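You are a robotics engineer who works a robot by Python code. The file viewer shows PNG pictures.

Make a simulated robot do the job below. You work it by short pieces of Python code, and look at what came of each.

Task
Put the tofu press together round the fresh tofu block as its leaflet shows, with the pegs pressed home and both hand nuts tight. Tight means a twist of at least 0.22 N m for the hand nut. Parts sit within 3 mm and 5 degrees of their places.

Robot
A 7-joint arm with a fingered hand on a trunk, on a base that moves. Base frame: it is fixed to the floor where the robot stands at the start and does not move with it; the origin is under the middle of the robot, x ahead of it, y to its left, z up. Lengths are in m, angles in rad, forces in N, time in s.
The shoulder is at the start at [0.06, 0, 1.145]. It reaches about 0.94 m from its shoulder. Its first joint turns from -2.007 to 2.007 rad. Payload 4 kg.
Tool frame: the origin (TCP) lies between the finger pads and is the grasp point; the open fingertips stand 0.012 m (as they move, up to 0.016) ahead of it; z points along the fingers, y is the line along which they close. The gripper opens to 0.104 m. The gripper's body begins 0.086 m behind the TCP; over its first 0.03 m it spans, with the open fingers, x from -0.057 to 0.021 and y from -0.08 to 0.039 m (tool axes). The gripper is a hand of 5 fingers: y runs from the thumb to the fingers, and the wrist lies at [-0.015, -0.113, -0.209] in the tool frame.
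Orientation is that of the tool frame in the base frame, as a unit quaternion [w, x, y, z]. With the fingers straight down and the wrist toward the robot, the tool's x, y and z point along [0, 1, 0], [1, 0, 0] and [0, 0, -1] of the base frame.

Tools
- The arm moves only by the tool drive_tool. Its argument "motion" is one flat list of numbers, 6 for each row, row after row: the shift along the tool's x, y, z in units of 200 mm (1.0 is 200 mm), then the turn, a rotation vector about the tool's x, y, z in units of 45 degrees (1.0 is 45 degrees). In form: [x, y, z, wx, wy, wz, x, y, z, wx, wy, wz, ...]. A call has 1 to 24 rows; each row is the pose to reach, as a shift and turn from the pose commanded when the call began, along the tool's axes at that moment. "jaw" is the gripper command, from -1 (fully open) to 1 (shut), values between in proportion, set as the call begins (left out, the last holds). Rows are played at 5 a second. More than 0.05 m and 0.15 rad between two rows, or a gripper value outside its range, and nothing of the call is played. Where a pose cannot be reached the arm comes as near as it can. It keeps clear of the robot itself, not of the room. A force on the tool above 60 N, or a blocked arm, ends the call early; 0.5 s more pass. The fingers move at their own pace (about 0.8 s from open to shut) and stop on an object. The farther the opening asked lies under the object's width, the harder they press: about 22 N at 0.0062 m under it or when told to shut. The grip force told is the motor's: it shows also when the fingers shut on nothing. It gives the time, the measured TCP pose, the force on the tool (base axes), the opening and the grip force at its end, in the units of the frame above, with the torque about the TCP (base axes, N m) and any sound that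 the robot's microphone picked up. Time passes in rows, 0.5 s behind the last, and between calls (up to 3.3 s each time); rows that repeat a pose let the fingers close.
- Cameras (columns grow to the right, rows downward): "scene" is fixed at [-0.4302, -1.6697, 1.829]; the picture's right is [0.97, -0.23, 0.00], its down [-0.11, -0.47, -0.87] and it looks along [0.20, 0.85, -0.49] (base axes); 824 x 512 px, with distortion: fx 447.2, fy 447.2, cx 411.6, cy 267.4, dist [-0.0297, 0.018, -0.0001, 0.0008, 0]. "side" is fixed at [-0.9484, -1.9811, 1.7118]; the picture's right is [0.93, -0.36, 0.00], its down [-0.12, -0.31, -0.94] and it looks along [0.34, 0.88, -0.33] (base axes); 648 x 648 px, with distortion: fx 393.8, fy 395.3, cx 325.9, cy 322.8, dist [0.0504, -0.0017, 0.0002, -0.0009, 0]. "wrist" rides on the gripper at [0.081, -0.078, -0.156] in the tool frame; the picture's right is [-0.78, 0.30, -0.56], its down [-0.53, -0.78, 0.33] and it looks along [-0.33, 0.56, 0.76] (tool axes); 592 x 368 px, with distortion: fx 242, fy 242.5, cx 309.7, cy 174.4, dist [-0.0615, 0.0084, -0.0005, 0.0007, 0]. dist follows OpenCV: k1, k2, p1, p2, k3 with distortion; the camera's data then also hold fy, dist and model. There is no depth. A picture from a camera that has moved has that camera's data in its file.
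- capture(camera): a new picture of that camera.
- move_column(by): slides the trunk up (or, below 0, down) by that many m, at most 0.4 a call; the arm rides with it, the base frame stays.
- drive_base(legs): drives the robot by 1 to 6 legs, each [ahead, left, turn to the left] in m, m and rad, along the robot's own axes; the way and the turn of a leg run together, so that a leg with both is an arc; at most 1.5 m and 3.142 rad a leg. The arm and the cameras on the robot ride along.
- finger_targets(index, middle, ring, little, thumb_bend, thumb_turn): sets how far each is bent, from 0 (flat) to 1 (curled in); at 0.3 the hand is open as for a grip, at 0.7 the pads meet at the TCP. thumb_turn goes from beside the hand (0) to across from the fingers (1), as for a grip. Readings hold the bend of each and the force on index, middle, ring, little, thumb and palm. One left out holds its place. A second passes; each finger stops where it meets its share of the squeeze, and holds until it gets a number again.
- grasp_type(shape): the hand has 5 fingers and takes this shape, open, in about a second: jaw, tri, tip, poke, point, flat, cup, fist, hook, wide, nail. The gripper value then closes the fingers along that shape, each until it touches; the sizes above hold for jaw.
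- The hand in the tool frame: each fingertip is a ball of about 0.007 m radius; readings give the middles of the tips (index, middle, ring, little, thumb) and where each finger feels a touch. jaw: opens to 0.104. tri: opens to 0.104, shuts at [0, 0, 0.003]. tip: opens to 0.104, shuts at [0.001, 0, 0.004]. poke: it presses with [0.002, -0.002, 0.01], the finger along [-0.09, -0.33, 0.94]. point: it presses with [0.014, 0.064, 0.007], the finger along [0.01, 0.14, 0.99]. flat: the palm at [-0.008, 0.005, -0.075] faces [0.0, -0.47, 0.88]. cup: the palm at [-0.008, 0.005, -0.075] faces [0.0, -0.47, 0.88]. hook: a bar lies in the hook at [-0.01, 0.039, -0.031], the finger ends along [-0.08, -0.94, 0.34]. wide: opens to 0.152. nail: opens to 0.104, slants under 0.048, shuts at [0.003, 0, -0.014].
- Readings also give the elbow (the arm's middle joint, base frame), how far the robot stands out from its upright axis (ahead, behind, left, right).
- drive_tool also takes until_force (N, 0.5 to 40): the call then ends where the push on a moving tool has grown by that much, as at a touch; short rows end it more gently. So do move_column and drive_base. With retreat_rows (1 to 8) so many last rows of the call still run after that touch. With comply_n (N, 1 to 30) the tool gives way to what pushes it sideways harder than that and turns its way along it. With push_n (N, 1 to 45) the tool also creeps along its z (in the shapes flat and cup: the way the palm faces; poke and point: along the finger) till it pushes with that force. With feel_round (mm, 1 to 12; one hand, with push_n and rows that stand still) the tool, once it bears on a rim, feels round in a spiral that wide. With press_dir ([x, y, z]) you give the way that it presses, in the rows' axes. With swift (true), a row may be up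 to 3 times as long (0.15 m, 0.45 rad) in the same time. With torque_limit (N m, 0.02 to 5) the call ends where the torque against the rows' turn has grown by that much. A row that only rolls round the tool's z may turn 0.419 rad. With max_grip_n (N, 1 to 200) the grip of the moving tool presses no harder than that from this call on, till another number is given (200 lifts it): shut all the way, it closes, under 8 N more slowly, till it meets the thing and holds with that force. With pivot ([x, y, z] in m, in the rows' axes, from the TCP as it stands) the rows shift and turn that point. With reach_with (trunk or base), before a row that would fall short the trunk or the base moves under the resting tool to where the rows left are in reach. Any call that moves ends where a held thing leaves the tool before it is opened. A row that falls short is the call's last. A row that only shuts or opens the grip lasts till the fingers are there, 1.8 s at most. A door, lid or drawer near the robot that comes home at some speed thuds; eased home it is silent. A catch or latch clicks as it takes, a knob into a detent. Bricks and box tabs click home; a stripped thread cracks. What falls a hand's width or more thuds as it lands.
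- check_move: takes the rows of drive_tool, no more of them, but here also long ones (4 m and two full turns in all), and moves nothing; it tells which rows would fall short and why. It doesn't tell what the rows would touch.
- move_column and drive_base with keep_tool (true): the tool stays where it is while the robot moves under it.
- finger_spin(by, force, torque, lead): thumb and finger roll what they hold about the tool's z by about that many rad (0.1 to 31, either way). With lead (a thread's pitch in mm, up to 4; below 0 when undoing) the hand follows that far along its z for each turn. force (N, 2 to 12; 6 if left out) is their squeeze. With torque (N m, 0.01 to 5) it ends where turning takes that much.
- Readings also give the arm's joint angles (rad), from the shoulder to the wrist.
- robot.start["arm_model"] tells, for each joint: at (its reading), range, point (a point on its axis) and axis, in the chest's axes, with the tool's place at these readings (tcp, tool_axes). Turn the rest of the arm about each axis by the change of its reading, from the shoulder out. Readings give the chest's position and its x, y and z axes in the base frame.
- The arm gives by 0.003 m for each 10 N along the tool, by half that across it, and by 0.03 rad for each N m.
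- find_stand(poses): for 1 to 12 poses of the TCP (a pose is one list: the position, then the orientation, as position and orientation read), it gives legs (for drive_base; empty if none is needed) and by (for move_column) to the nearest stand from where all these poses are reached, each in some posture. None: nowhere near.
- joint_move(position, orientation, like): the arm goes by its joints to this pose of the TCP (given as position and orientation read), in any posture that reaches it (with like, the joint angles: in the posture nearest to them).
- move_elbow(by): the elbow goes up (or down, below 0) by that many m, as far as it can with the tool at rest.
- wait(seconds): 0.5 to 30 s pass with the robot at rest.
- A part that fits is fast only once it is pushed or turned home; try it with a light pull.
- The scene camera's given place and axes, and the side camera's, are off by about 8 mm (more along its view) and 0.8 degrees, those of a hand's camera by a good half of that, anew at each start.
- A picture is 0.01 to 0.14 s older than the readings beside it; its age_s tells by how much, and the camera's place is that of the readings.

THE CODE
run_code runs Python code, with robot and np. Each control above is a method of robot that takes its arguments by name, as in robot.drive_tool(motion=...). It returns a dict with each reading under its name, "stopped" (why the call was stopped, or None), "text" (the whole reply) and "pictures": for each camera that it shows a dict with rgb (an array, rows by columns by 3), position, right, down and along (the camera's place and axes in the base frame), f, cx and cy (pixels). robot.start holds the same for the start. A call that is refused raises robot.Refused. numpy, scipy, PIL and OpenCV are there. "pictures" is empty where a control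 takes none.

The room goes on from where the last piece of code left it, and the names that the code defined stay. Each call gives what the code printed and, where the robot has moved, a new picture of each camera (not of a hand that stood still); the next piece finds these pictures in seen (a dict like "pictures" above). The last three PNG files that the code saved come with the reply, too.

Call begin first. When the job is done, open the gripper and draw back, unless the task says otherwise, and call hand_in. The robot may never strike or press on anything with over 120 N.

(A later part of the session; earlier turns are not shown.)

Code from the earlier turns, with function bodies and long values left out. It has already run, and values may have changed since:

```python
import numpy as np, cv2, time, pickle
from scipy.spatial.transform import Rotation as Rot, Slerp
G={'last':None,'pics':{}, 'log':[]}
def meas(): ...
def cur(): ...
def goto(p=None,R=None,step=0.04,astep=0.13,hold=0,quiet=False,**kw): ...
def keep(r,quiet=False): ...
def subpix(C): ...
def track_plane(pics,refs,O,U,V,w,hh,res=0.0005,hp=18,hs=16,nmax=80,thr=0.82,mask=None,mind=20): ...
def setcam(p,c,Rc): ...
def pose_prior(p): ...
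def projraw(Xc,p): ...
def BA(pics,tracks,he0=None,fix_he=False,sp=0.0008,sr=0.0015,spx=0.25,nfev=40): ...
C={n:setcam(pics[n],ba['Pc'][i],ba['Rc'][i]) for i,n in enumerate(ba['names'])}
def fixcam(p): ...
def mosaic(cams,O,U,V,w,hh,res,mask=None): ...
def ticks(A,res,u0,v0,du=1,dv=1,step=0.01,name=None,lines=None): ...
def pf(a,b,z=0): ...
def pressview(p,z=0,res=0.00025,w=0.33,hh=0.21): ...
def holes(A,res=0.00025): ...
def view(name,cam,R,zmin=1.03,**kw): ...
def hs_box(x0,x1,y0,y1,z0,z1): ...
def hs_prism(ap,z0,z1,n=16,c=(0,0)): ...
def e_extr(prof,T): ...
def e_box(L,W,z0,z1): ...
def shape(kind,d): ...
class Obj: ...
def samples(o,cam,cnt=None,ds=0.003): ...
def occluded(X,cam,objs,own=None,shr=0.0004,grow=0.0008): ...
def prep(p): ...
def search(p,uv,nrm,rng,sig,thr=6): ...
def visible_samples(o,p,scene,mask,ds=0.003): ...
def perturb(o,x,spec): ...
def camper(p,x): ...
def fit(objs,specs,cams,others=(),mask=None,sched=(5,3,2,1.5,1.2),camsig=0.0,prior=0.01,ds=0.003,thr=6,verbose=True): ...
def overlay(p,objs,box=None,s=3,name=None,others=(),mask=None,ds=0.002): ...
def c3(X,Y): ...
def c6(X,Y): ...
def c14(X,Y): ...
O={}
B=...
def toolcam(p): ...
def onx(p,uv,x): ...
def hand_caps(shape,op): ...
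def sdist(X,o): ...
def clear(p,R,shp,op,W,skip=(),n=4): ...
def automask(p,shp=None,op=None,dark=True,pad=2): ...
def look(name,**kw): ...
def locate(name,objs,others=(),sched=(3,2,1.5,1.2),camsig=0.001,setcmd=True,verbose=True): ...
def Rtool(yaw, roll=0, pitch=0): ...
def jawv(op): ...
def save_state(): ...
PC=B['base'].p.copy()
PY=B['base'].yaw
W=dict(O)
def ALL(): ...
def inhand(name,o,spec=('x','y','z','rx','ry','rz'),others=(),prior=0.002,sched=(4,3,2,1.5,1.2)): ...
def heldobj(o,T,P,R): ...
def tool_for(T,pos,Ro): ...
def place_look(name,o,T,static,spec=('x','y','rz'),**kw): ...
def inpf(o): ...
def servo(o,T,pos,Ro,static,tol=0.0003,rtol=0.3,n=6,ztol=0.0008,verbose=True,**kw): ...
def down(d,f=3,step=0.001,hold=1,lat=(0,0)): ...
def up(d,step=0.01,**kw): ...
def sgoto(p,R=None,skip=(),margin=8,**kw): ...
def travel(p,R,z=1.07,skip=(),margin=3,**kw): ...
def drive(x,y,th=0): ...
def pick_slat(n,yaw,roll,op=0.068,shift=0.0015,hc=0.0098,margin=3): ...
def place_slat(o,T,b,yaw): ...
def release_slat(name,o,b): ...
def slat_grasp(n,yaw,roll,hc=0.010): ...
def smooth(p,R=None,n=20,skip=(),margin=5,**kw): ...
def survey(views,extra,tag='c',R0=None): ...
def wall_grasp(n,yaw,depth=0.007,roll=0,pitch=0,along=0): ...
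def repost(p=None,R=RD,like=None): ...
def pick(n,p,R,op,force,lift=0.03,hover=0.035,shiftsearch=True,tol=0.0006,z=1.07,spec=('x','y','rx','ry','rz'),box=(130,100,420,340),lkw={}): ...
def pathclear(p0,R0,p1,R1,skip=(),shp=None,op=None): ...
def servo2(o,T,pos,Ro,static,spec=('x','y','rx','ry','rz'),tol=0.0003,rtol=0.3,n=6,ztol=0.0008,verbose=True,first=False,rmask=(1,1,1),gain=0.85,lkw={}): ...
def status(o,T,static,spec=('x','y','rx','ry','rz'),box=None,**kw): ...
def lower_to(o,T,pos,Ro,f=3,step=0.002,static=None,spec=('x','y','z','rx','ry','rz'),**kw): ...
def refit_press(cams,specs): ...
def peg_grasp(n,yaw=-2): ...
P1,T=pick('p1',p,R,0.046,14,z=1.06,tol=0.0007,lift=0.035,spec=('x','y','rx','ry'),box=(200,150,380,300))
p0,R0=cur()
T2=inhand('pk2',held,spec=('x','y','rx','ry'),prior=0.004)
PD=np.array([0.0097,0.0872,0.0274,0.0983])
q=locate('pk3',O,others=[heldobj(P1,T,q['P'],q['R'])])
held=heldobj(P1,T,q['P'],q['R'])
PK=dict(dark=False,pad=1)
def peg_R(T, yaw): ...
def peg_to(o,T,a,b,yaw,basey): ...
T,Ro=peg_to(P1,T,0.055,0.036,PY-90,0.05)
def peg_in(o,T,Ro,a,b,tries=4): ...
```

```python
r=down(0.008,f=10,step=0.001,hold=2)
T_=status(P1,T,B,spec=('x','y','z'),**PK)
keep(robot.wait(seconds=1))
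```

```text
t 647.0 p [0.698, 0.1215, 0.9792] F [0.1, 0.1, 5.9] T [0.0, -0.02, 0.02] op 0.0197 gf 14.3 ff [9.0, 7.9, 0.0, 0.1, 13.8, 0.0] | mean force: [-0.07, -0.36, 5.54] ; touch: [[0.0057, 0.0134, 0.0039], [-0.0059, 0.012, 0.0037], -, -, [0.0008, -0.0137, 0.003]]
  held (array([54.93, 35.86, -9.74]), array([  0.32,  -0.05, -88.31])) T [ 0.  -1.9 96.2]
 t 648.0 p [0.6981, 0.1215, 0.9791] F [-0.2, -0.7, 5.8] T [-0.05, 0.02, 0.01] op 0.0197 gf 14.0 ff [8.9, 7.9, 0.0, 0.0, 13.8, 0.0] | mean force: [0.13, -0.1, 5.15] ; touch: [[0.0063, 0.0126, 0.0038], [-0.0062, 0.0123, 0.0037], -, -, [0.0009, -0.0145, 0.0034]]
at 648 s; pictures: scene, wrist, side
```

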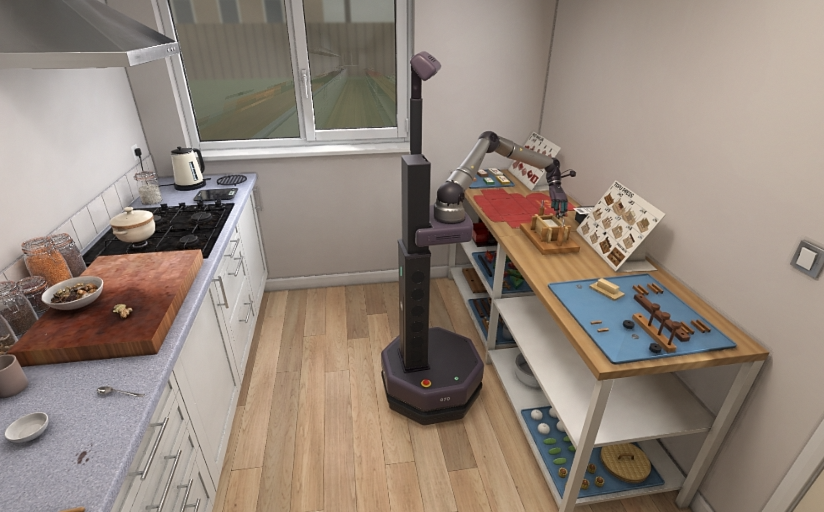

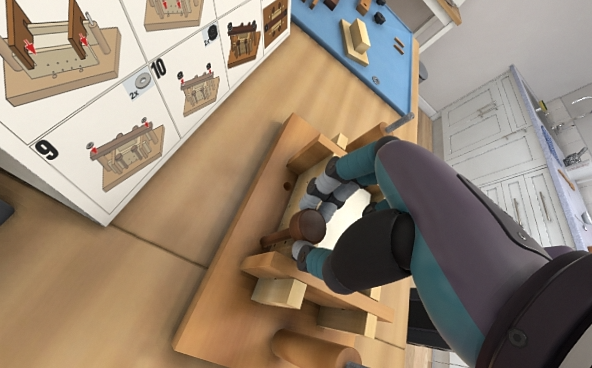

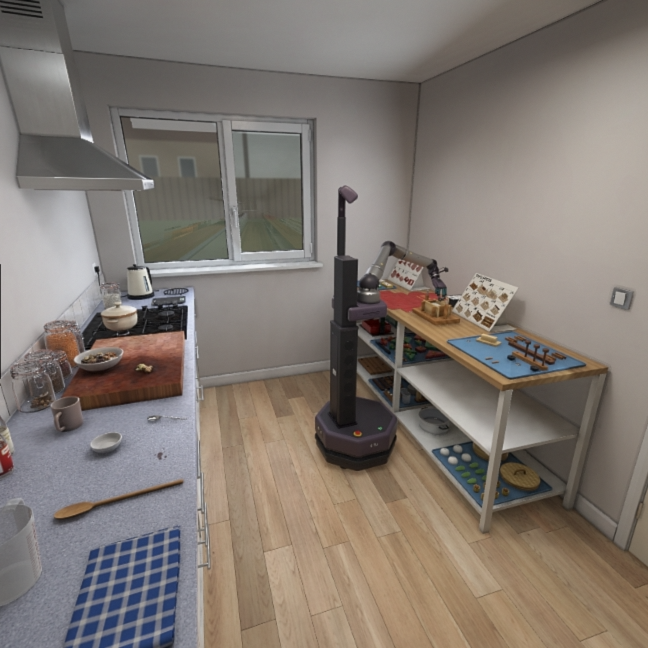

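```python
def rel(d,**kw):
    p0,R0=cur(); return goto(p0+np.array(d),R0,**kw)
rel([0,0,-0.003],step=0.001,hold=2,until_force=10)
T_=status(P1,T,B,spec=('x','y','z'),**PK)
f=G['last']['ft_force'][2]; rel([0,0,0.0003*f],step=0.001,hold=2)
goto(jaw=jawv(0.042),hold=5,quiet=True); G['held']=None
o=G['heldnow'].copy(); o.R=np.eye(3); W['pRL']=o
up(0.03,hold=1)
goto(jaw=1,max_grip_n=6,hold=6,quiet=True)
q=look('g'); q=locate('g',B,others=[o]); print(G['last']['fingertips'])
fit({'o':o},{'o':['x','y','z']},{'g':q},others=B.values(),sched=(3,2,1.5,1.2),ds=0.0015,prior=0.003); print(inpf(o))
```

```text
t 649.1 p [0.6985, 0.1212, 0.9777] F [0.2, 0.2, 7.7] T [0.01, 0.01, 0.04] op 0.0198 gf 14.2 ff [8.9, 8.2, 0.1, 0.0, 14.2, 0.0] | mean force: [-0.45, -0.11, 7.75] ; touch: [[0.0062, 0.0133, 0.0034], [-0.0066, 0.0118, 0.0038], -, -, [0.0014, -0.0148, 0.0029]]
  held (array([ 55.42,  35.69, -10.87]), array([  0.36,  -0.03, -88.29])) T [-0.1 -1.7 96. ]
 t 650.2 p [0.6982, 0.1215, 0.978] F [0.1, 0.0, 3.1] T [-0.01, -0.01, -0.02] op 0.0197 gf 13.6 ff [9.1, 7.4, 0.0, 0.0, 13.4, 0.1] | mean force: [-0.36, -0.28, 4.68] ; touch: [[0.0058, 0.0131, 0.004], [-0.006, 0.0122, 0.0036], -, -, [0.0017, -0.0145, 0.0028]]
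g loc [ 696.6  120.8 1003.7] vs reading [-0.4 -0.6 -0.8] n 903 med 0.27 true-cmd [-1.2  0.9 -5.2] [ 1.5  2.5 -0.5]
[[0.0076, 0.0047, 0.0032], [-0.009, 0.0027, 0.0048], [-0.0257, -0.004, -0.0653], [-0.0371, -0.0065, -0.0711], [0.0003, -0.0039, 0.0025]]
o peg d=[ 9.7 87.2 27.4 98.3] p=[698.8 120.7 881.8] yaw=0.00 tilt=0.00 n 135 med 0.21 sd [0.67 0.56 1.71]
(array([55.02, 36.64, -9.6 ]), array([0.  , 0.  , 3.62]))
at 657 s; pictures: scene, wrist, side
```

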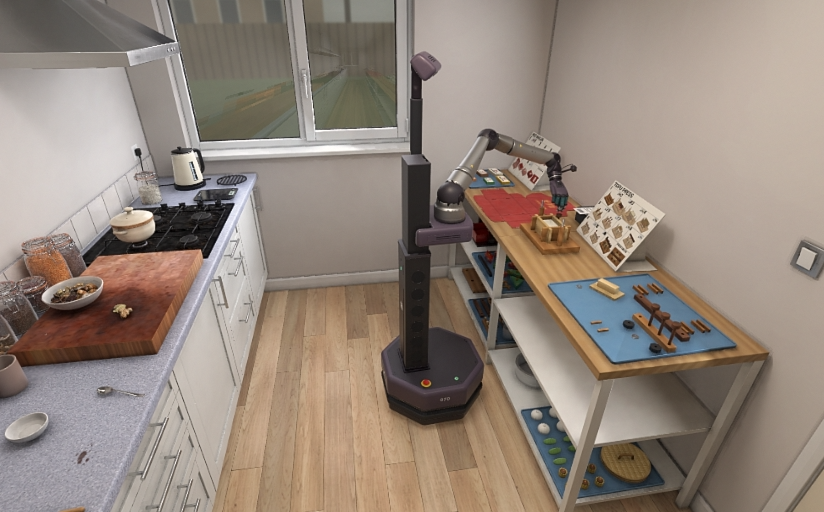

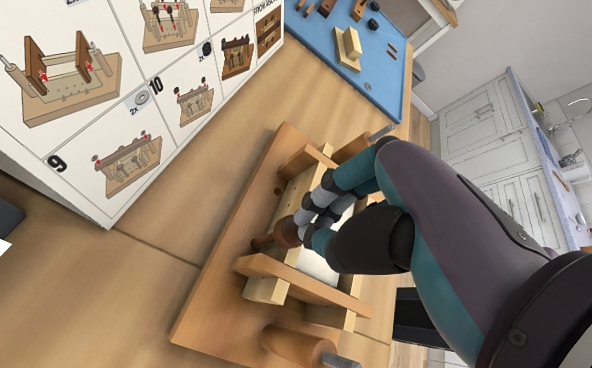

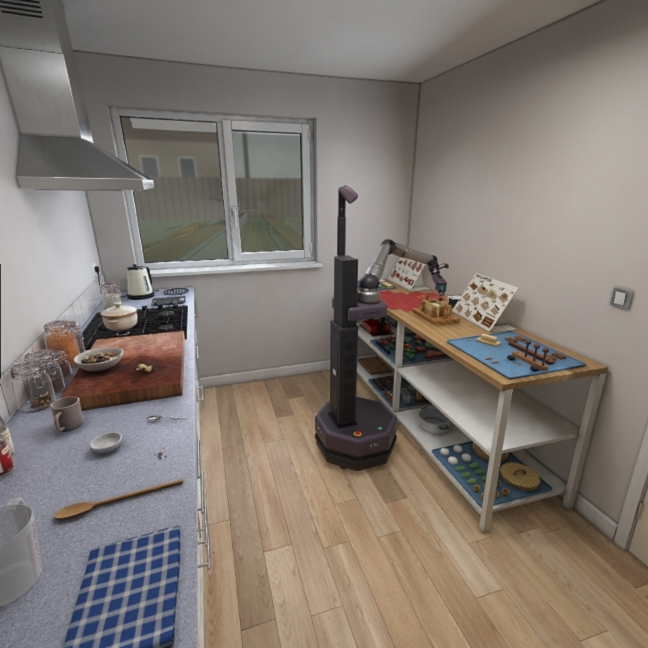

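```python
def press_peg(o,a,b,fmax=26):
    p0,R0=cur(); R=Rtool(np.degrees(np.arctan2(R0[1,1],R0[0,1])))
    goto(pf(a,b,0.106),R,step=0.004,hold=1,quiet=True); q=look('g'); locate('g',B,others=[o],verbose=False)
    goto(pf(a,b,0.102),R,step=0.002,hold=1,quiet=True)
    tot=0
    for i in range(14):
        r=rel([0,0,-0.0025],step=0.00125,hold=2,quiet=True); tot+=0.0025
        q=look('g'); q=locate('g',B,others=[o],verbose=False,setcmd=False)
        ft=np.array(r['fingertips']); mf=r.get('mean force',r['ft_force'])
        ex=[l for l in r['text'].split('\n') if 'sound' in l or 'click' in l or 'heard' in l]
        print('  F',mf,'tcp z',round((q['P'][2]-PC[2])*1000,1),'xy',np.round((q['P']-pf(a,b))[:2]*1000,1),'tips z',ft[[0,1,4],2]*1000,r['finger forces'],ex)
        if mf[2]>fmax or r['stopped']: break
    rel([0,0,tot+0.012],step=0.003,hold=1,quiet=True)
    q=look('g'); q=locate('g',B,others=[o],verbose=False)
press_peg(o,0.055,0.036,fmax=22)
```

```text
F [0.04, -0.12, 0.45] tcp z 100.4 xy [0.2 0.1] tips z [3.2 4.8 2.5] [0.1, 0.0, 0.0, 0.1, 0.0, 0.0] []
  F [0.17, 0.35, 5.61] tcp z 100.3 xy [0.7 0.2] tips z [2.7 4.8 2.5] [0.0, 0.0, 0.0, 0.1, 8.4, 0.1] []
  F [-0.2, 0.3, 9.59] tcp z 99.8 xy [1.2 0.4] tips z [2.7 3.2 2.5] [0.1, 0.0, 0.0, 0.0, 10.9, 0.0] []
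  F [0.19, 0.3, 8.54] tcp z 96.1 xy [0.8 0.6] tips z [2.7 3.2 2.5] [0.0, 0.1, 0.0, 0.0, 10.1, 0.0] ['heard: snap']
  F [0.19, 0.5, 10.15] tcp z 95.0 xy [ 1.  -0.2] tips z [2.7 3.2 2.5] [0.0, 0.1, 0.0, 0.1, 12.5, 0.0] []
  F [1.1, 0.41, 15.63] tcp z 94.9 xy [ 1.2 -0.2] tips z [2.7 3.2 2.5] [0.0, 0.0, 0.1, 0.0, 16.2, 0.1] []
  F [1.07, 1.16, 19.41] tcp z 94.6 xy [ 1.9 -0.3] tips z [2.7 3.2 2.5] [0.0, 0.0, 0.0, 0.1, 18.6, 0.1] []
  F [2.26, 0.26, 23.78] tcp z 94.6 xy [ 2.  -0.3] tips z [2.7 3.2 2.5] [0.1, 9.2, 0.1, 0.0, 20.9, 0.0] []
at 669 s; pictures: scene, wrist, side
```

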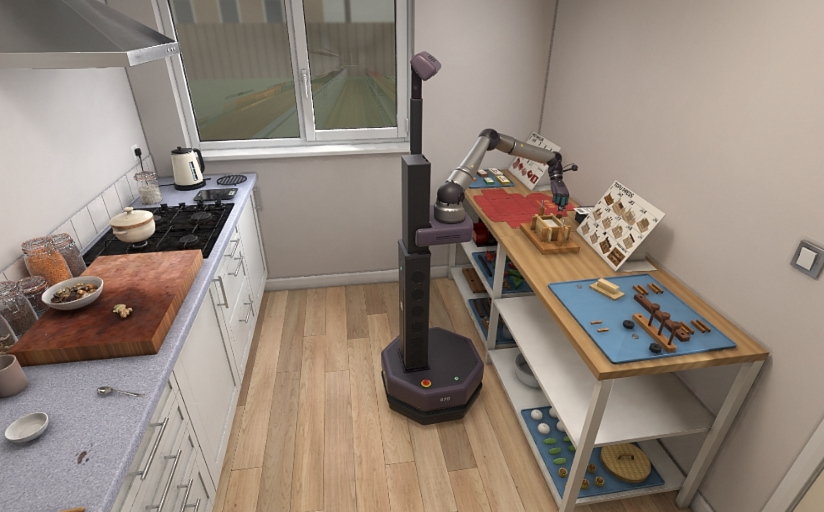

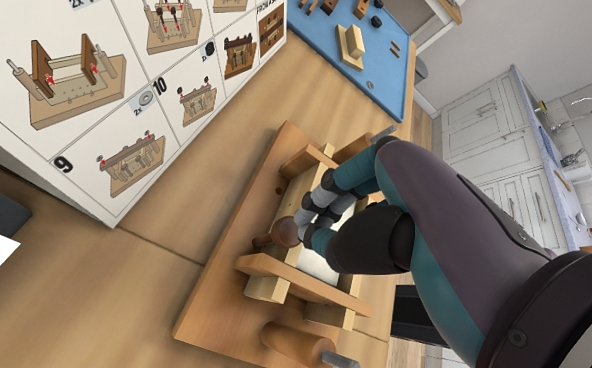

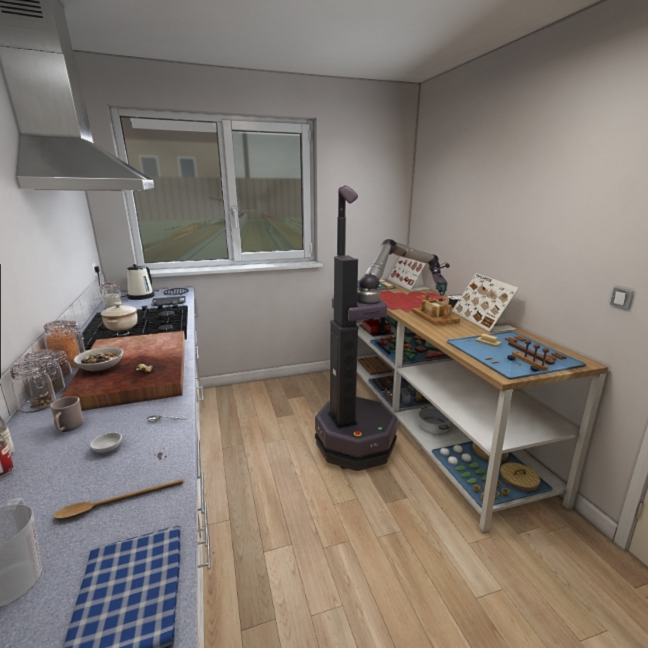

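```python
o.p=pf(0.055,0.036,-0.016); B['pRL']=o
def fetch_peg(n,basey):
    up(0.09,step=0.025)
    by=G['last']['robot x, y, heading'][1]
    sgoto([0.58,by+0.0,1.12],Rtool(-2),quiet=True)
    goto(jaw=jawv(0.046),hold=1,quiet=True)
    drive(0.06,basey)
    p,R=peg_grasp(n)
    o,T=pick(n,p,R,0.046,14,z=1.06,tol=0.0007,lift=0.035,spec=('x','y','rx','ry'),box=(200,150,380,300),lkw=PK)
    G['held']=(o,T); return o,T
def peg_to(o,T,a,b,yaw,basey):
    p0,R0=cur(); smooth([p0[0],p0[1],1.14],n=10,margin=2)
    by=G['last']['robot x, y, heading'][1]
    smooth([0.60,by+0.03,1.15],Rtool(yaw/2),n=14)
    drive(0.07,basey)
    Ro=peg_R(T,yaw)
    tp,tR=tool_for(T,pf(a*1.08,b,0.15),Ro); smooth(tp,tR,n=18)
    tp,tR=tool_for(T,pf(a*1.08,b,0.085),Ro); smooth(tp,tR,n=8); goto(hold=1,quiet=True)
    T=status(o,T,B,spec=('x','y','rx','ry'),**PK); Ro=peg_R(T,yaw)
    tp,tR=tool_for(T,pf(a*1.08,b,0.022),Ro); r=goto(tp,tR,step=0.008,hold=1,until_force=3,quiet=True); assert not r['stopped']
    T=status(o,T,B,spec=('x','y','rx','ry'),**PK); Ro=peg_R(T,yaw)
    q=C[G['vn']]; overlay(q,[G['heldnow']]+list(B.values()),(220,190,340,280),5,'a.png',mask=q['mask'],ds=0.002)
    ok,T=servo2(o,T,pf(a,b,0.005),Ro,B,spec=None,first=True,tol=0.001,rtol=0.6,n=0,rmask=(1,1,0),lkw=PK)
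    return T,Ro
def peg_finish(name,o,T,a,b):
    rel([0,0,-0.008],step=0.001,hold=2,until_force=10)
    status(o,T,B,spec=('x','y','z'),**PK)
    assert G['heldnow'].p[2]-PC[2]<-0.007
    f=G['last']['ft_force'][2]; rel([0,0,0.0005*max(f,0)],step=0.001,hold=2,quiet=True)
    goto(jaw=jawv(0.042),hold=5,quiet=True); G['held']=None
    s=G['heldnow'].copy(); s.R=np.eye(3); W[name]=s
    up(0.03,hold=1)
    goto(jaw=1,max_grip_n=6,hold=6,quiet=True)
    q=look('g'); q=locate('g',B,others=[s],verbose=False)
    press_peg(s,a,b,fmax=19)
    s.p=pf(a,b,-0.016); B[name]=s
P2,T=fetch_peg('p2',-0.52)
T,Ro=peg_to(P2,T,0.055,-0.036,PY-75,0.0)
print(peg_in(P2,T,Ro,0.055,-0.036,tries=2))
```

```text
base [0.0614, -0.537, 0.013] None
g loc [ 648.1 -645.5 1000.2] vs reading [-0.6  1.4  0.6] n 864 med 0.08 true-cmd [ 0.4 -1.5 -1.9] [ 1.7  0.7 -1.3]
  servo 0 v113 err mm [ 0.43 -1.12  0.74] deg [ 0.05  0.06 -0.11] F [-0.3, 0.0, -0.1]
  servo 1 v114 err mm [ 0.31  0.32 -0.12] deg [-0.08 -0.16  0.22] F [-0.8, -0.2, -0.5]
 t 688.6 p [0.6473, -0.6428, 0.9673] F [0.4, 0.7, 0.2] T [-0.01, 0.03, 0.0] op 0.0199 gf 9.8 ff [4.4, 4.6, 0.1, 0.1, 8.7, 0.0] | mean force: [-0.09, 0.06, 0.04] ; touch: [[0.0058, 0.0117, 0.0038], [-0.0071, 0.0104, 0.0041], -, -, [-0.0008, -0.0153, 0.003]]
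p2_a loc [ 647.7 -643.7  967. ] vs reading [ 0.2 -0.1  0.1] n 713 med 0.09 true-cmd [ 0.  -0.1  0.1] [ 0.2 -0.1 -0.1]
 t 691.0 p [0.6464, -0.6426, 1.002] F [-0.4, 0.0, 0.0] T [0.02, 0.01, 0.02] op 0.0199 gf 9.8 ff [4.4, 4.6, 0.0, 0.1, 8.7, 0.1] | mean force: [-0.27, -0.25, 0.09] ; touch: [[0.0069, 0.0114, 0.0035], [-0.0078, 0.0113, 0.0039], -, -, [-0.0017, -0.0153, 0.0021]]
p2_b loc [ 646.5 -643.3 1001.5] vs reading [0.5 0.5 0.2] n 772 med 0.07 true-cmd [-1.2  0.4 -0.5] [-0.1  0.4  0.3]
held peg d=[ 9.7 87.2 27.4 98.3] p=[ 644.1 -644.   905.5] yaw=0.02 tilt=0.47 n 187 med 0.13 sd [0.32 0.39 0.47 0.44]
T0 [-0.235  -2.5171 96.036 ] T [-0.6982 -2.596  96.0364] [0.3709 0.2534 0.0001]
base [0.0763, -0.0098, 0.011] None
  held (array([ 59.49, -38.17,  83.9 ]), array([ -0.44,   0.31, -73.19])) T [-1.7 -2.3 96. ]
  held (array([ 58.37, -34.71,  23.44]), array([  0.3 ,   0.23, -73.18])) T [-0.7 -2.5 96. ]
  servo 0 v117 err mm [ 0.05 -1.52 -1.1 ] deg [-0.28 -0.13 -0.  ] F [-0.5, 0.3, 0.2] T [-0.7 -2.5 96. ]
 aligned True [ 54.78 -35.91   2.03]
 t 720.1 p [0.6958, 0.0493, 0.9843] F [0.7, 0.1, 2.2] T [0.0, 0.04, -0.01] op 0.0194 gf 13.5 ff [7.4, 7.3, 0.0, 0.0, 13.0, 0.0] | touch: [[0.006, 0.0112, 0.0042], [-0.006, 0.0128, 0.0046], -, -, [-0.0002, -0.0151, 0.0033]]
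  held (array([ 54.7 , -35.72,  -3.94]), array([  0.01,   0.03, -73.19])) T [-0.7 -2.5 96. ]
True
at 720 s; pictures: scene, wrist, side, a.png
```

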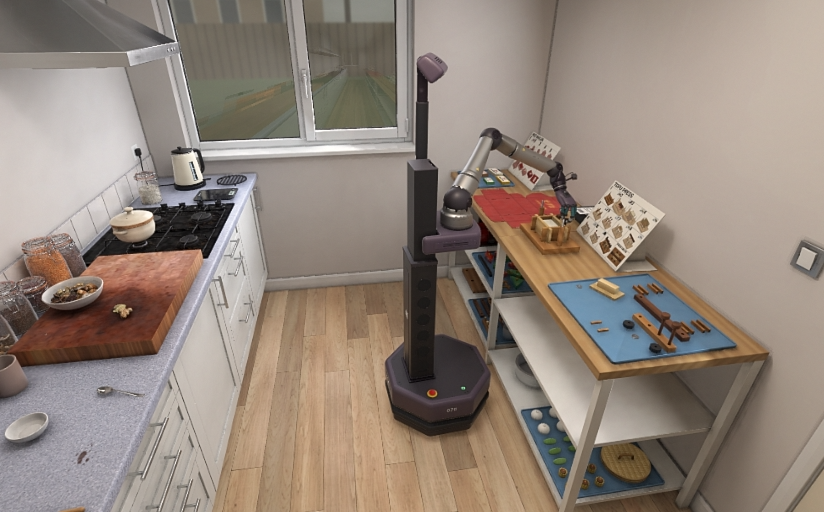

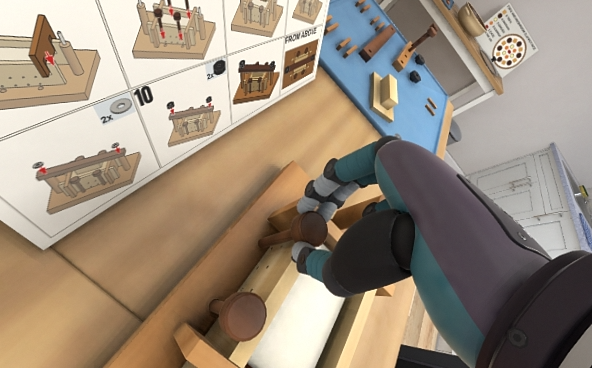

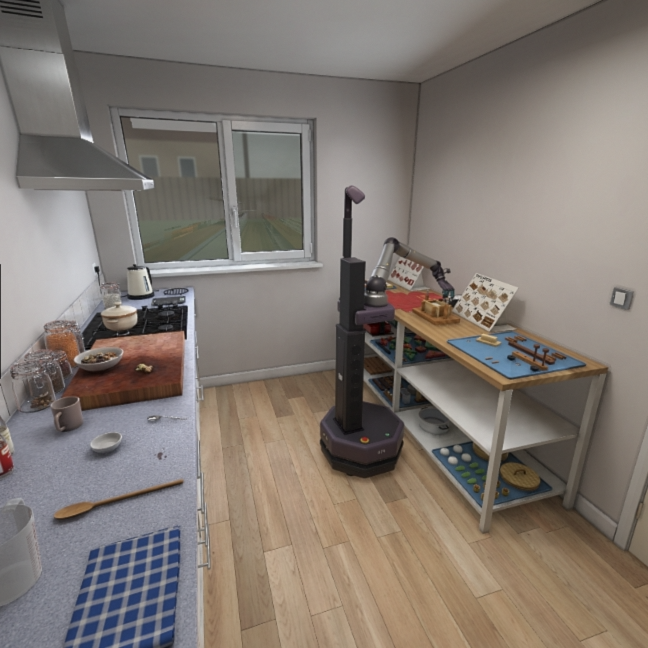

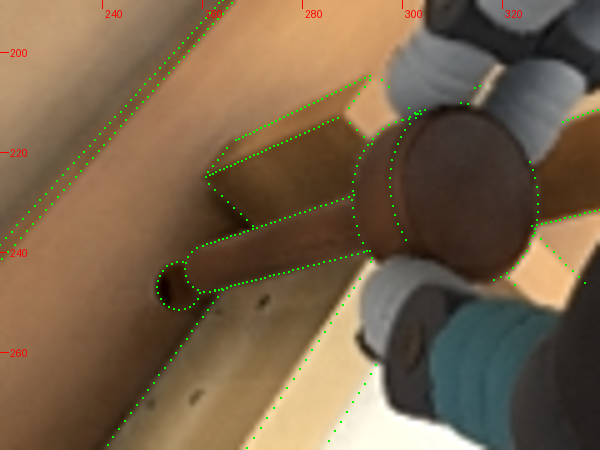

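```python
peg_finish('pRR',P2,T,0.055,-0.036)
P3,T=fetch_peg('p3',-0.55)
T,Ro=peg_to(P3,T,-0.055,0.036,PY+15,-0.05)
print(peg_in(P3,T,Ro,-0.055,0.036,tries=2))
```

```text
t 722.3 p [0.6984, 0.048, 0.9781] F [0.0, -0.4, 6.3] T [-0.01, 0.03, 0.01] op 0.0192 gf 13.8 ff [7.1, 6.7, 0.0, 0.0, 12.7, 0.0] | mean force: [0.04, -0.28, 5.83] ; touch: [[0.006, 0.011, 0.0045], [-0.0076, 0.0113, 0.0037], -, -, [-0.0009, -0.0145, 0.0025]]
  held (array([ 55.95, -35.65,  -9.43]), array([  0.16,   0.05, -73.12])) T [-0.8 -2.6 95.8]
  F [0.03, 0.83, 3.07] tcp z 101.7 xy [-0.2  0.2] tips z [3.4 3.  3.1] [0.1, 0.0, 0.0, 0.0, 8.6, 0.0] []
  F [0.14, 0.6, 6.97] tcp z 101.2 xy [0.3 1.2] tips z [3.4 3.  3.1] [0.0, 0.0, 0.0, 0.0, 12.4, 0.0] []
  F [0.24, 1.25, 9.76] tcp z 100.1 xy [1.1 1.3] tips z [3.4 3.  3.1] [0.0, 0.0, 0.0, 0.0, 14.2, 0.0] []
  F [0.1, 0.92, 7.96] tcp z 96.5 xy [1.7 0.6] tips z [4.4 3.  3.1] [0.0, 0.0, 0.1, 0.1, 13.0, 0.0] ['heard: snap']
  F [0.55, 1.01, 10.66] tcp z 95.6 xy [1.3 0.7] tips z [4.4 3.  3.1] [0.0, 0.0, 0.1, 0.0, 15.7, 0.0] []
  F [0.83, 1.89, 15.6] tcp z 95.3 xy [1.9 1. ] tips z [4.4 3.  3.1] [0.1, 0.0, 0.1, 0.0, 19.8, 0.0] []
  F [0.9, 2.11, 19.6] tcp z 95.1 xy [2.1 0.4] tips z [4.4 3.  3.1] [0.1, 0.0, 0.0, 0.0, 22.4, 0.1] []
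base [0.0605, -0.5565, 0.013] None
g loc [ 644.2 -696.9 1001.1] vs reading [0.1 0.1 0.1] n 822 med 0.08 true-cmd [-1.6 -1.1 -1. ] [ 2.6  4.7 -1. ]
  servo 0 v127 err mm [ 1.24 -0.42  0.13] deg [ 0.   -0.17 -0.12] F [-0.1, 1.2, 0.7]
  servo 3 v130 err mm [-0.29 -0.64  0.05] deg [-0.01  0.   -0.12] F [0.3, 0.4, -0.6]
 t 762.9 p [0.646, -0.6959, 0.9673] F [-0.1, -0.2, 0.2] T [0.01, 0.0, -0.03] op 0.0217 gf 14.1 ff [6.9, 6.3, 0.0, 0.1, 12.6, 0.0] | mean force: [0.06, -0.14, 0.02] ; touch: [[0.0056, 0.0129, 0.0033], [-0.0067, 0.0118, 0.003], -, -, [0.0, -0.0151, 0.0031]]
p3_a loc [ 645.5 -696.3  967. ] vs reading [0.1 0.5 0.2] n 651 med 0.07 true-cmd [-0.   0.2 -0.1] [-0.  -0.5  0.5]
 t 765.5 p [0.6455, -0.6945, 1.0023] F [0.8, 0.8, -0.8] T [0.02, 0.01, -0.03] op 0.0215 gf 13.7 ff [6.4, 6.6, 0.1, 0.0, 12.2, 0.0] | mean force: [0.28, -0.16, 0.02] ; touch: [[0.0057, 0.013, 0.004], [-0.0079, 0.0122, 0.0032], -, -, [0.0, -0.0141, 0.0027]]
p3_b loc [ 645.7 -695.3 1002.2] vs reading [0.2 0.1 0.5] n 712 med 0.07 true-cmd [0.2 0.9 0.2] [ 0.1  0.6 -0.4]
held peg d=[ 9.7 87.2 27.4 98.3] p=[ 643.4 -695.6  906.2] yaw=-0.02 tilt=1.32 n 202 med 0.09 sd [0.37 0.44 0.5  0.45]
T0 [ 0.4139 -1.9393 96.0222] T [-0.3985 -2.2217 96.0223] [ 1.2823 -0.1038  0.0003]
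base [0.0751, -0.0466, -0.009] None
  held (array([-56.97,  33.79,  83.91]), array([-0.58, -0.84, 16.89])) T [-1.  -1.1 96. ]
  held (array([-60.33,  36.88,  22.5 ]), array([ 0.34,  0.14, 17.39])) T [-0.8 -1.3 96.1]
  servo 0 v133 err mm [ 0.29  0.06 -0.78] deg [ 0.03 -0.04 -0.  ] F [0.2, -1.2, -0.7] T [-0.8 -1.3 96.1]
 aligned True [-55.01  35.78   2.32]
 t 789.8 p [0.5891, 0.1275, 0.9853] F [0.6, 0.2, 2.1] T [-0.02, -0.01, 0.06] op 0.0198 gf 13.8 ff [7.0, 6.5, 0.0, 0.1, 12.9, 0.0] | touch: [[0.0069, 0.0131, 0.0038], [-0.0075, 0.0122, 0.0041], -, -, [0.001, -0.0142, 0.003]]
  held (array([-54.72,  35.81,  -3.77]), array([ 0.06,  0.01, 16.95])) T [-0.8 -1.3 96.1]
True
at 790 s; pictures: scene, wrist, side, a.png
```

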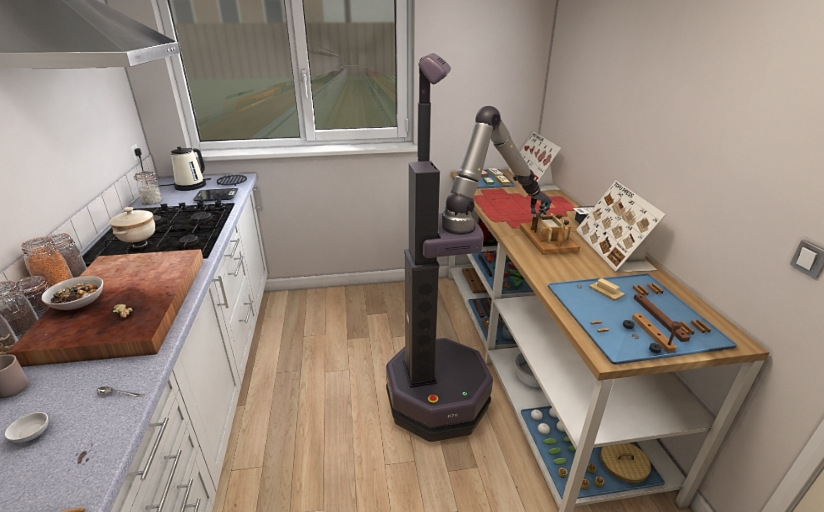

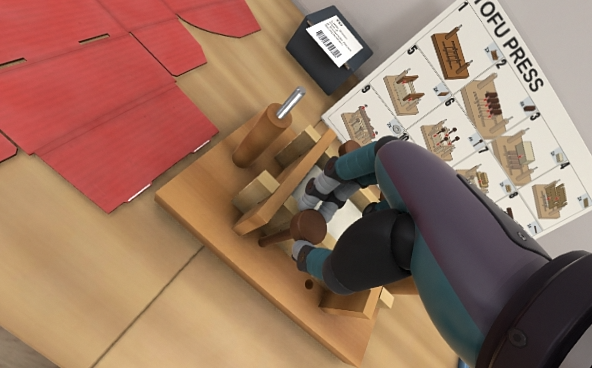

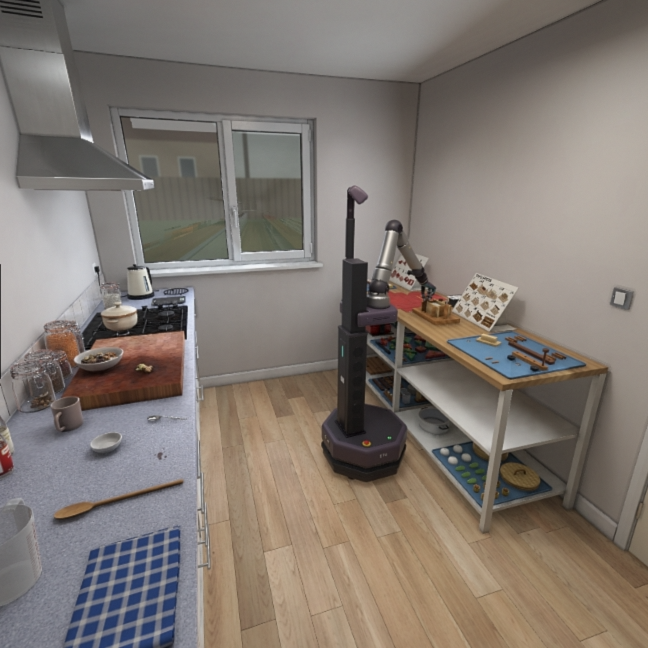

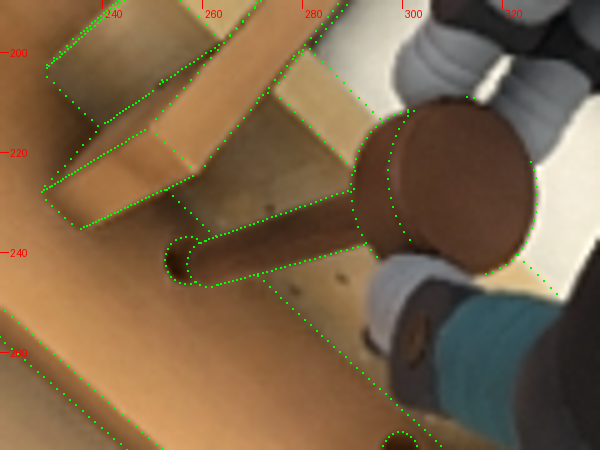

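```python
peg_finish('pFL',P3,T,-0.055,0.036)
P4,T=fetch_peg('p4',-0.58)
T,Ro=peg_to(P4,T,-0.055,-0.036,PY+15,-0.10)
print(peg_in(P4,T,Ro,-0.055,-0.036,tries=2))
```

```text
t 792.0 p [0.5898, 0.1278, 0.9784] F [-0.9, 0.1, 6.0] T [-0.02, 0.01, -0.06] op 0.0199 gf 13.5 ff [7.0, 7.2, 0.1, 0.0, 13.5, 0.0] | mean force: [-0.29, 0.25, 4.51] ; touch: [[0.0069, 0.0128, 0.0039], [-0.0063, 0.0121, 0.0033], -, -, [0.0004, -0.0142, 0.0032]]
  held (array([-54.05,  36.38,  -9.52]), array([ 0.06, -0.19, 16.92])) T [-0.7 -0.9 96.1]
  F [0.13, 0.39, 3.54] tcp z 101.6 xy [-0.2  0. ] tips z [4.7 2.8 1.2] [5.7, 0.0, 0.0, 0.0, 0.0, 0.0] []
  F [-0.33, 0.49, 6.04] tcp z 101.0 xy [0.2 0. ] tips z [4.7 2.8 1.2] [7.4, 0.1, 0.0, 0.1, 0.1, 0.0] []
  F [-0.28, 0.23, 9.46] tcp z 100.0 xy [ 0.6 -0. ] tips z [4.7 2.8 1.9] [7.9, 0.0, 0.0, 0.0, 9.6, 0.0] []
  F [-0.43, 0.82, 8.13] tcp z 96.7 xy [0.2 0.2] tips z [4.7 2.8 1.9] [8.0, 0.0, 0.1, 0.0, 0.0, 0.0] ['heard: snap']
  F [-0.54, -0.5, 9.99] tcp z 95.4 xy [0.4 0.7] tips z [4.7 2.8 2.3] [7.2, 0.1, 0.1, 0.0, 10.7, 0.0] []
  F [-1.36, -0.51, 16.23] tcp z 95.1 xy [-0.1  0.9] tips z [4.7 2.8 2.3] [9.2, 0.0, 0.0, 0.0, 14.5, 0.1] []
  F [-3.08, 0.56, 21.59] tcp z 95.1 xy [-0.1  0.8] tips z [4.7 2.8 2.3] [10.8, 0.1, 0.0, 0.0, 19.4, 0.0] []
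base [0.062, -0.5883, 0.002] None
g loc [ 646.2 -746.9 1003.2] vs reading [0.1 0.  0.4] n 753 med 0.07 true-cmd [2.2 0.9 1.1] [ 0.8  0.5 -0.6]
  servo 0 v137 err mm [-2.11 -0.94 -0.4 ] deg [ 0.02  0.03 -0.02] F [1.2, -0.2, 0.2]
  servo 2 v139 err mm [0.25 0.04 0.14] deg [ 0.07  0.02 -0.04] F [0.1, 0.0, 0.0]
 t 829.6 p [0.6448, -0.7464, 0.9668] F [-0.6, 0.7, -0.3] T [0.0, 0.01, 0.01] op 0.0188 gf 14.4 ff [7.6, 6.9, 0.0, 0.0, 13.5, 0.0] | mean force: [0.07, -0.08, 0.04] ; touch: [[0.0058, 0.012, 0.0047], [-0.0055, 0.0123, 0.0035], -, -, [-0.0008, -0.0141, 0.0036]]
p4_a loc [ 644.2 -747.8  967.1] vs reading [-0.3 -0.   0.8] n 648 med 0.07 true-cmd [-0.   0.  -0.1] [-0.  -0.3  0.1]
 t 832.0 p [0.646, -0.7479, 1.002] F [0.3, -1.0, -0.5] T [0.02, 0.02, 0.04] op 0.0189 gf 13.7 ff [7.8, 7.2, 0.0, 0.0, 14.0, 0.0] | mean force: [0.35, 0.02, 0.31] ; touch: [[0.0071, 0.012, 0.0046], [-0.0058, 0.0116, 0.0041], -, -, [-0.0006, -0.0141, 0.0026]]
p4_b loc [ 644.8 -748.8 1002. ] vs reading [-0.2 -0.   0.3] n 662 med 0.06 true-cmd [ 0.5 -1.  -0.1] [-0.2  0.2 -0.2]
held peg d=[ 9.7 87.2 27.4 98.3] p=[ 642.7 -750.3  905.9] yaw=-0.02 tilt=1.06 n 178 med 0.07 sd [0.35 0.41 0.47 0.46]
T0 [-0.0821 -2.4297 96.0898] T [-1.6027 -1.9379 96.0883] [ 0.9267 -0.4907  0.0021]
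base [0.0682, -0.0927, -0.004] None
  held (array([-59.16, -36.66,  83.91]), array([-0.06, -0.26, 17.11])) T [-1.7 -1.6 96.1]
  held (array([-60.69, -34.92,  21.91]), array([ 0.14,  0.08, 17.12])) T [-1.4 -2.2 96.1]
  servo 0 v142 err mm [-0.62 -0.15  0.78] deg [-0.02  0.26 -0.  ] F [-0.1, 0.7, 0.2] T [-1.4 -2.2 96.1]
 aligned True [-55.07 -35.78   1.8 ]
 t 857.5 p [0.5848, 0.0564, 0.9841] F [0.3, -0.6, 1.7] T [0.0, 0.0, 0.04] op 0.0189 gf 13.7 ff [7.8, 7.5, 0.0, 0.0, 13.6, 0.1] | touch: [[0.0058, 0.0121, 0.0042], [-0.0069, 0.0117, 0.0028], -, -, [-0.0007, -0.0138, 0.0036]]
  held (array([-54.74, -35.22,  -4.26]), array([ 0.16, -0.25, 17.08])) T [-1.4 -2.2 96.1]
True
at 858 s; pictures: scene, wrist, side, a.png
```

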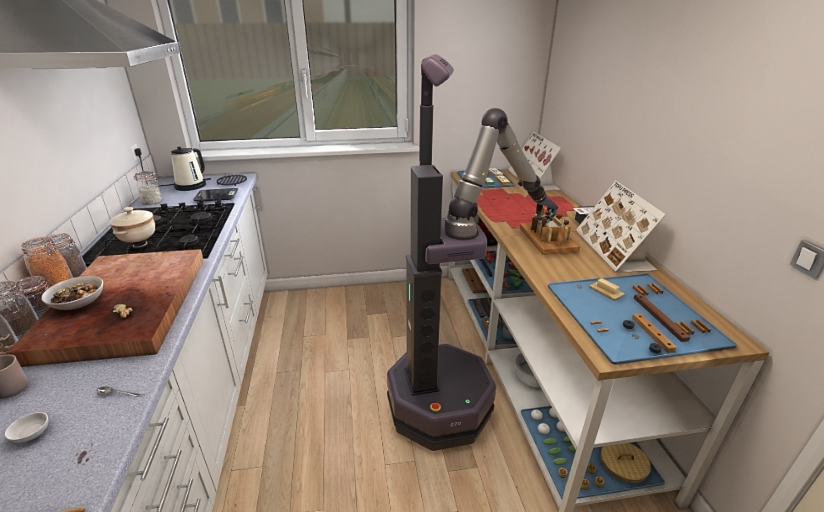

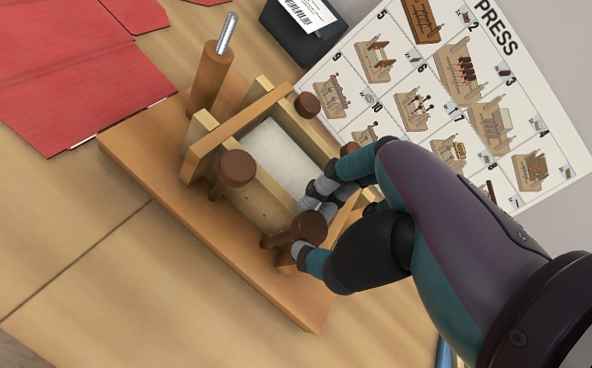

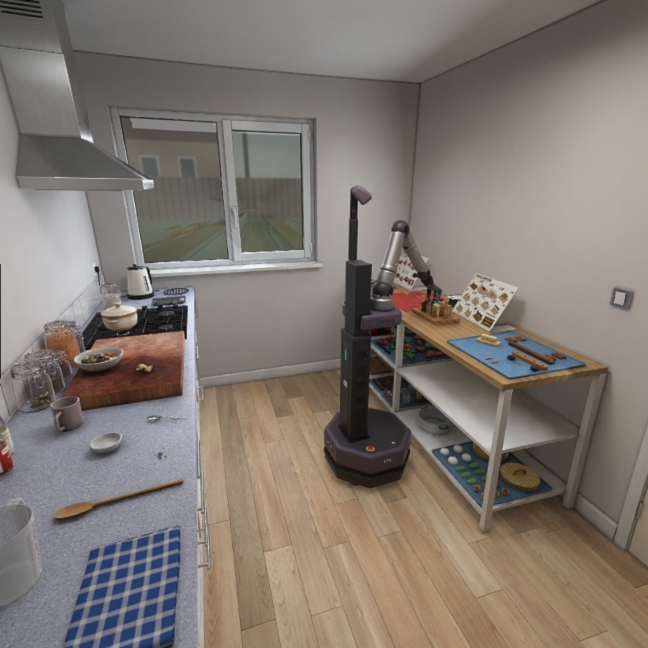

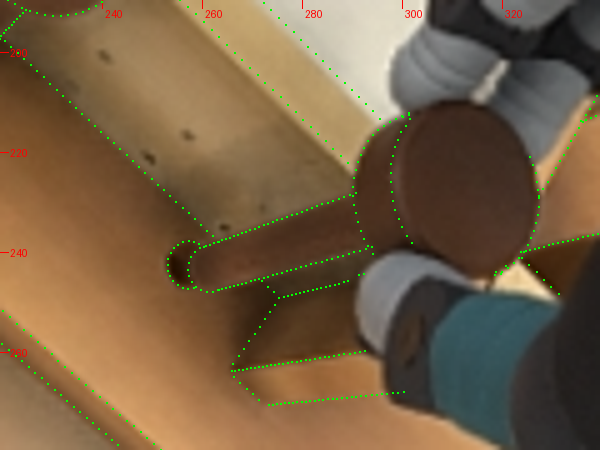

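```python
peg_finish('pFR',P4,T,-0.055,-0.036)
up(0.06)
goto(jaw=jawv(0.046),hold=1,quiet=True)
cams=survey([(None,None),(pf(0.0,0.0,0.19),Rtool(PY-40)),(pf(0.0,0,0.19),Rtool(PY)),(pf(0.04,-0.09,0.19),Rtool(PY)),(pf(0.04,0.0,0.19),Rtool(PY+45))],[])
sp={k:['x','y','z','rz'] for k in('wl1','wl2','we1','we2','tofu')}; sp.update({k:['x','y','z'] for k in('pRL','pRR','pFL','pFR')})
refit_press(cams,sp); save_state()
sgoto([0.58,-0.15,1.12],Rtool(10),quiet=True)
drive(0.07,-0.25)
o=W['lid']; R=Rtool(o.yaw+90); p=o.p+[0,0,o.d[5]-0.009]-R@[0,0,0.0036]+R@[0,0.0015,0]; print(clear(p,R,'tri',0.046,ALL()))
LID,T=pick('lid',p,R,0.046,12,z=1.06,tol=0.0008,lift=0.03)
```

```text
t 859.7 p [0.5845, 0.0562, 0.9773] F [-0.2, -1.0, 6.3] T [0.0, 0.05, -0.01] op 0.0191 gf 14.3 ff [8.1, 8.4, 0.1, 0.1, 14.6, 0.0] | mean force: [0.15, 0.13, 6.9] ; touch: [[0.0062, 0.012, 0.0033], [-0.0067, 0.0121, 0.003], -, -, [-0.0017, -0.0141, 0.0028]]
  held (array([-55.33, -35.98, -10.06]), array([ 0.23, -0.37, 17.08])) T [-2.  -2.8 95.7]
  F [-0.43, -0.19, 4.82] tcp z 101.5 xy [-0.1 -0.2] tips z [3.7 3.  2.9] [0.0, 0.0, 0.1, 0.0, 7.8, 0.1] []
  F [-0.18, 0.21, 8.68] tcp z 100.8 xy [ 0.2 -0.3] tips z [3.7 3.  2.9] [5.8, 0.0, 0.1, 0.0, 10.7, 0.0] []
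  F [-0.18, 0.34, 8.86] tcp z 98.3 xy [-0.  -0.3] tips z [3.7 3.  2.9] [6.6, 0.0, 0.1, 0.0, 9.1, 0.1] []
  F [-0.62, 0.3, 9.2] tcp z 95.9 xy [0.3 0.2] tips z [3.7 3.  2.9] [6.0, 0.0, 0.1, 0.0, 10.9, 0.1] ['heard: snap']
  F [-1.78, 0.2, 14.07] tcp z 95.8 xy [0.3 0.2] tips z [3.7 3.  2.9] [7.0, 0.0, 0.0, 0.0, 15.6, 0.1] []
  F [-2.1, -0.11, 18.15] tcp z 95.7 xy [0.2 0.1] tips z [3.7 3.  2.9] [7.6, 0.0, 0.0, 0.0, 19.3, 0.1] []
  F [-3.61, 0.16, 24.48] tcp z 95.5 xy [-0.   0.1] tips z [3.7 3.  2.9] [9.4, 0.0, 0.1, 0.0, 23.6, 0.0] []
wl1 (array([39.53,  0.46, -4.89]), array([  0.  ,   0.  , -90.09]))
wl2 (array([-40.15,   0.49,  -4.69]), array([  0. ,   0. , -90.1]))
we1 (array([ 0.13, 65.62,  0.93]), array([ 0.  ,  0.  , -0.02]))
we2 (array([ -0.18, -64.57,   0.67]), array([ 0. ,  0. , -0.1]))
tofu (array([ 0.09, -0.39, 10.73]), array([  0.  ,   0.  , -90.07]))
pRL (array([ 56.55,  36.34, -15.5 ]), array([0.  , 0.  , 3.62]))
pRR (array([ 57.  , -36.08, -15.41]), array([0.  , 0.  , 3.62]))
pFL (array([-55.65,  36.27, -15.02]), array([0.  , 0.  , 3.62]))
pFR (array([-56.29, -35.3 , -14.8 ]), array([0.  , 0.  , 3.62]))
base [0.0748, -0.253, -0.002] None
[(8.7, 'lid', [0, -31, 3]), (21.9, 'mat', [9, 30, 4]), (64.6, 'bar', [-43, 32, -42]), (73.0, 'rack0', [-8, 40, -8])]
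g loc [ 645.4 -394.9  933.5] vs reading [ 0.2 -0.3  0.8] n 354 med 0.11 true-cmd [-1.2 -0.1 -1.9] [ 0.2 -2.8  3. ]
  servo 0 v148 err mm [0.55 0.8  0.41] deg [ 0.08 -0.05  0.21] F [-0.7, 0.3, -0.3]
  servo 1 v149 err mm [-0.5  -0.32 -0.21] deg [-0.29  0.17 -0.23] F [-0.3, -0.7, -0.3]
 t 903.8 p [0.647, -0.3928, 0.9005] F [-0.2, -0.2, 0.7] T [-0.06, 0.01, 0.01] op 0.0203 gf 11.5 ff [6.4, 5.0, 0.0, 0.0, 11.2, 0.0] | mean force: [0.2, -0.01, 0.17] ; touch: [[0.0088, 0.0111, 0.0048], [-0.0086, 0.0103, 0.0038], -, -, [0.0003, -0.0149, 0.0031]]
lid_a loc [ 646.5 -394.9  900.2] vs reading [ 0.2 -0.9 -0.2] n 69 med 0.19 true-cmd [ 0.3  0.1 -0. ] [ 0.7 -0.1  1. ]
 t 906.0 p [0.6462, -0.393, 0.9299] F [0.3, 0.4, -0.4] T [0.01, 0.02, -0.01] op 0.0203 gf 12.2 ff [6.4, 4.6, 0.0, 0.1, 11.1, 0.0] | mean force: [0.19, 0.03, -0.97] ; touch: [[0.0085, 0.0106, 0.0042], [-0.0097, 0.0108, 0.0045], -, -, [0.0011, -0.0151, 0.0023]]
lid_b loc [ 646.6 -394.6  930. ] vs reading [ 1. -1. -0.] n 176 med 0.12 true-cmd [ 0.1  0.3 -0.2] [-1.  -0.7  0. ]
held lid d=[116.3  64.3  10.8  79.4  25.5  38.8] p=[ 644.4 -395.8  896.8] yaw=-69.46 tilt=0.66 n 360 med 0.10 sd [0.1  0.14 0.47 0.41 0.22]
T0 [ 0.1399 -1.2083 33.1586] T [-0.1381 -2.3811 33.1645] [-0.0467 -0.5876  0.6514]
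at 906 s; pictures: scene, wrist, side, a.png
```

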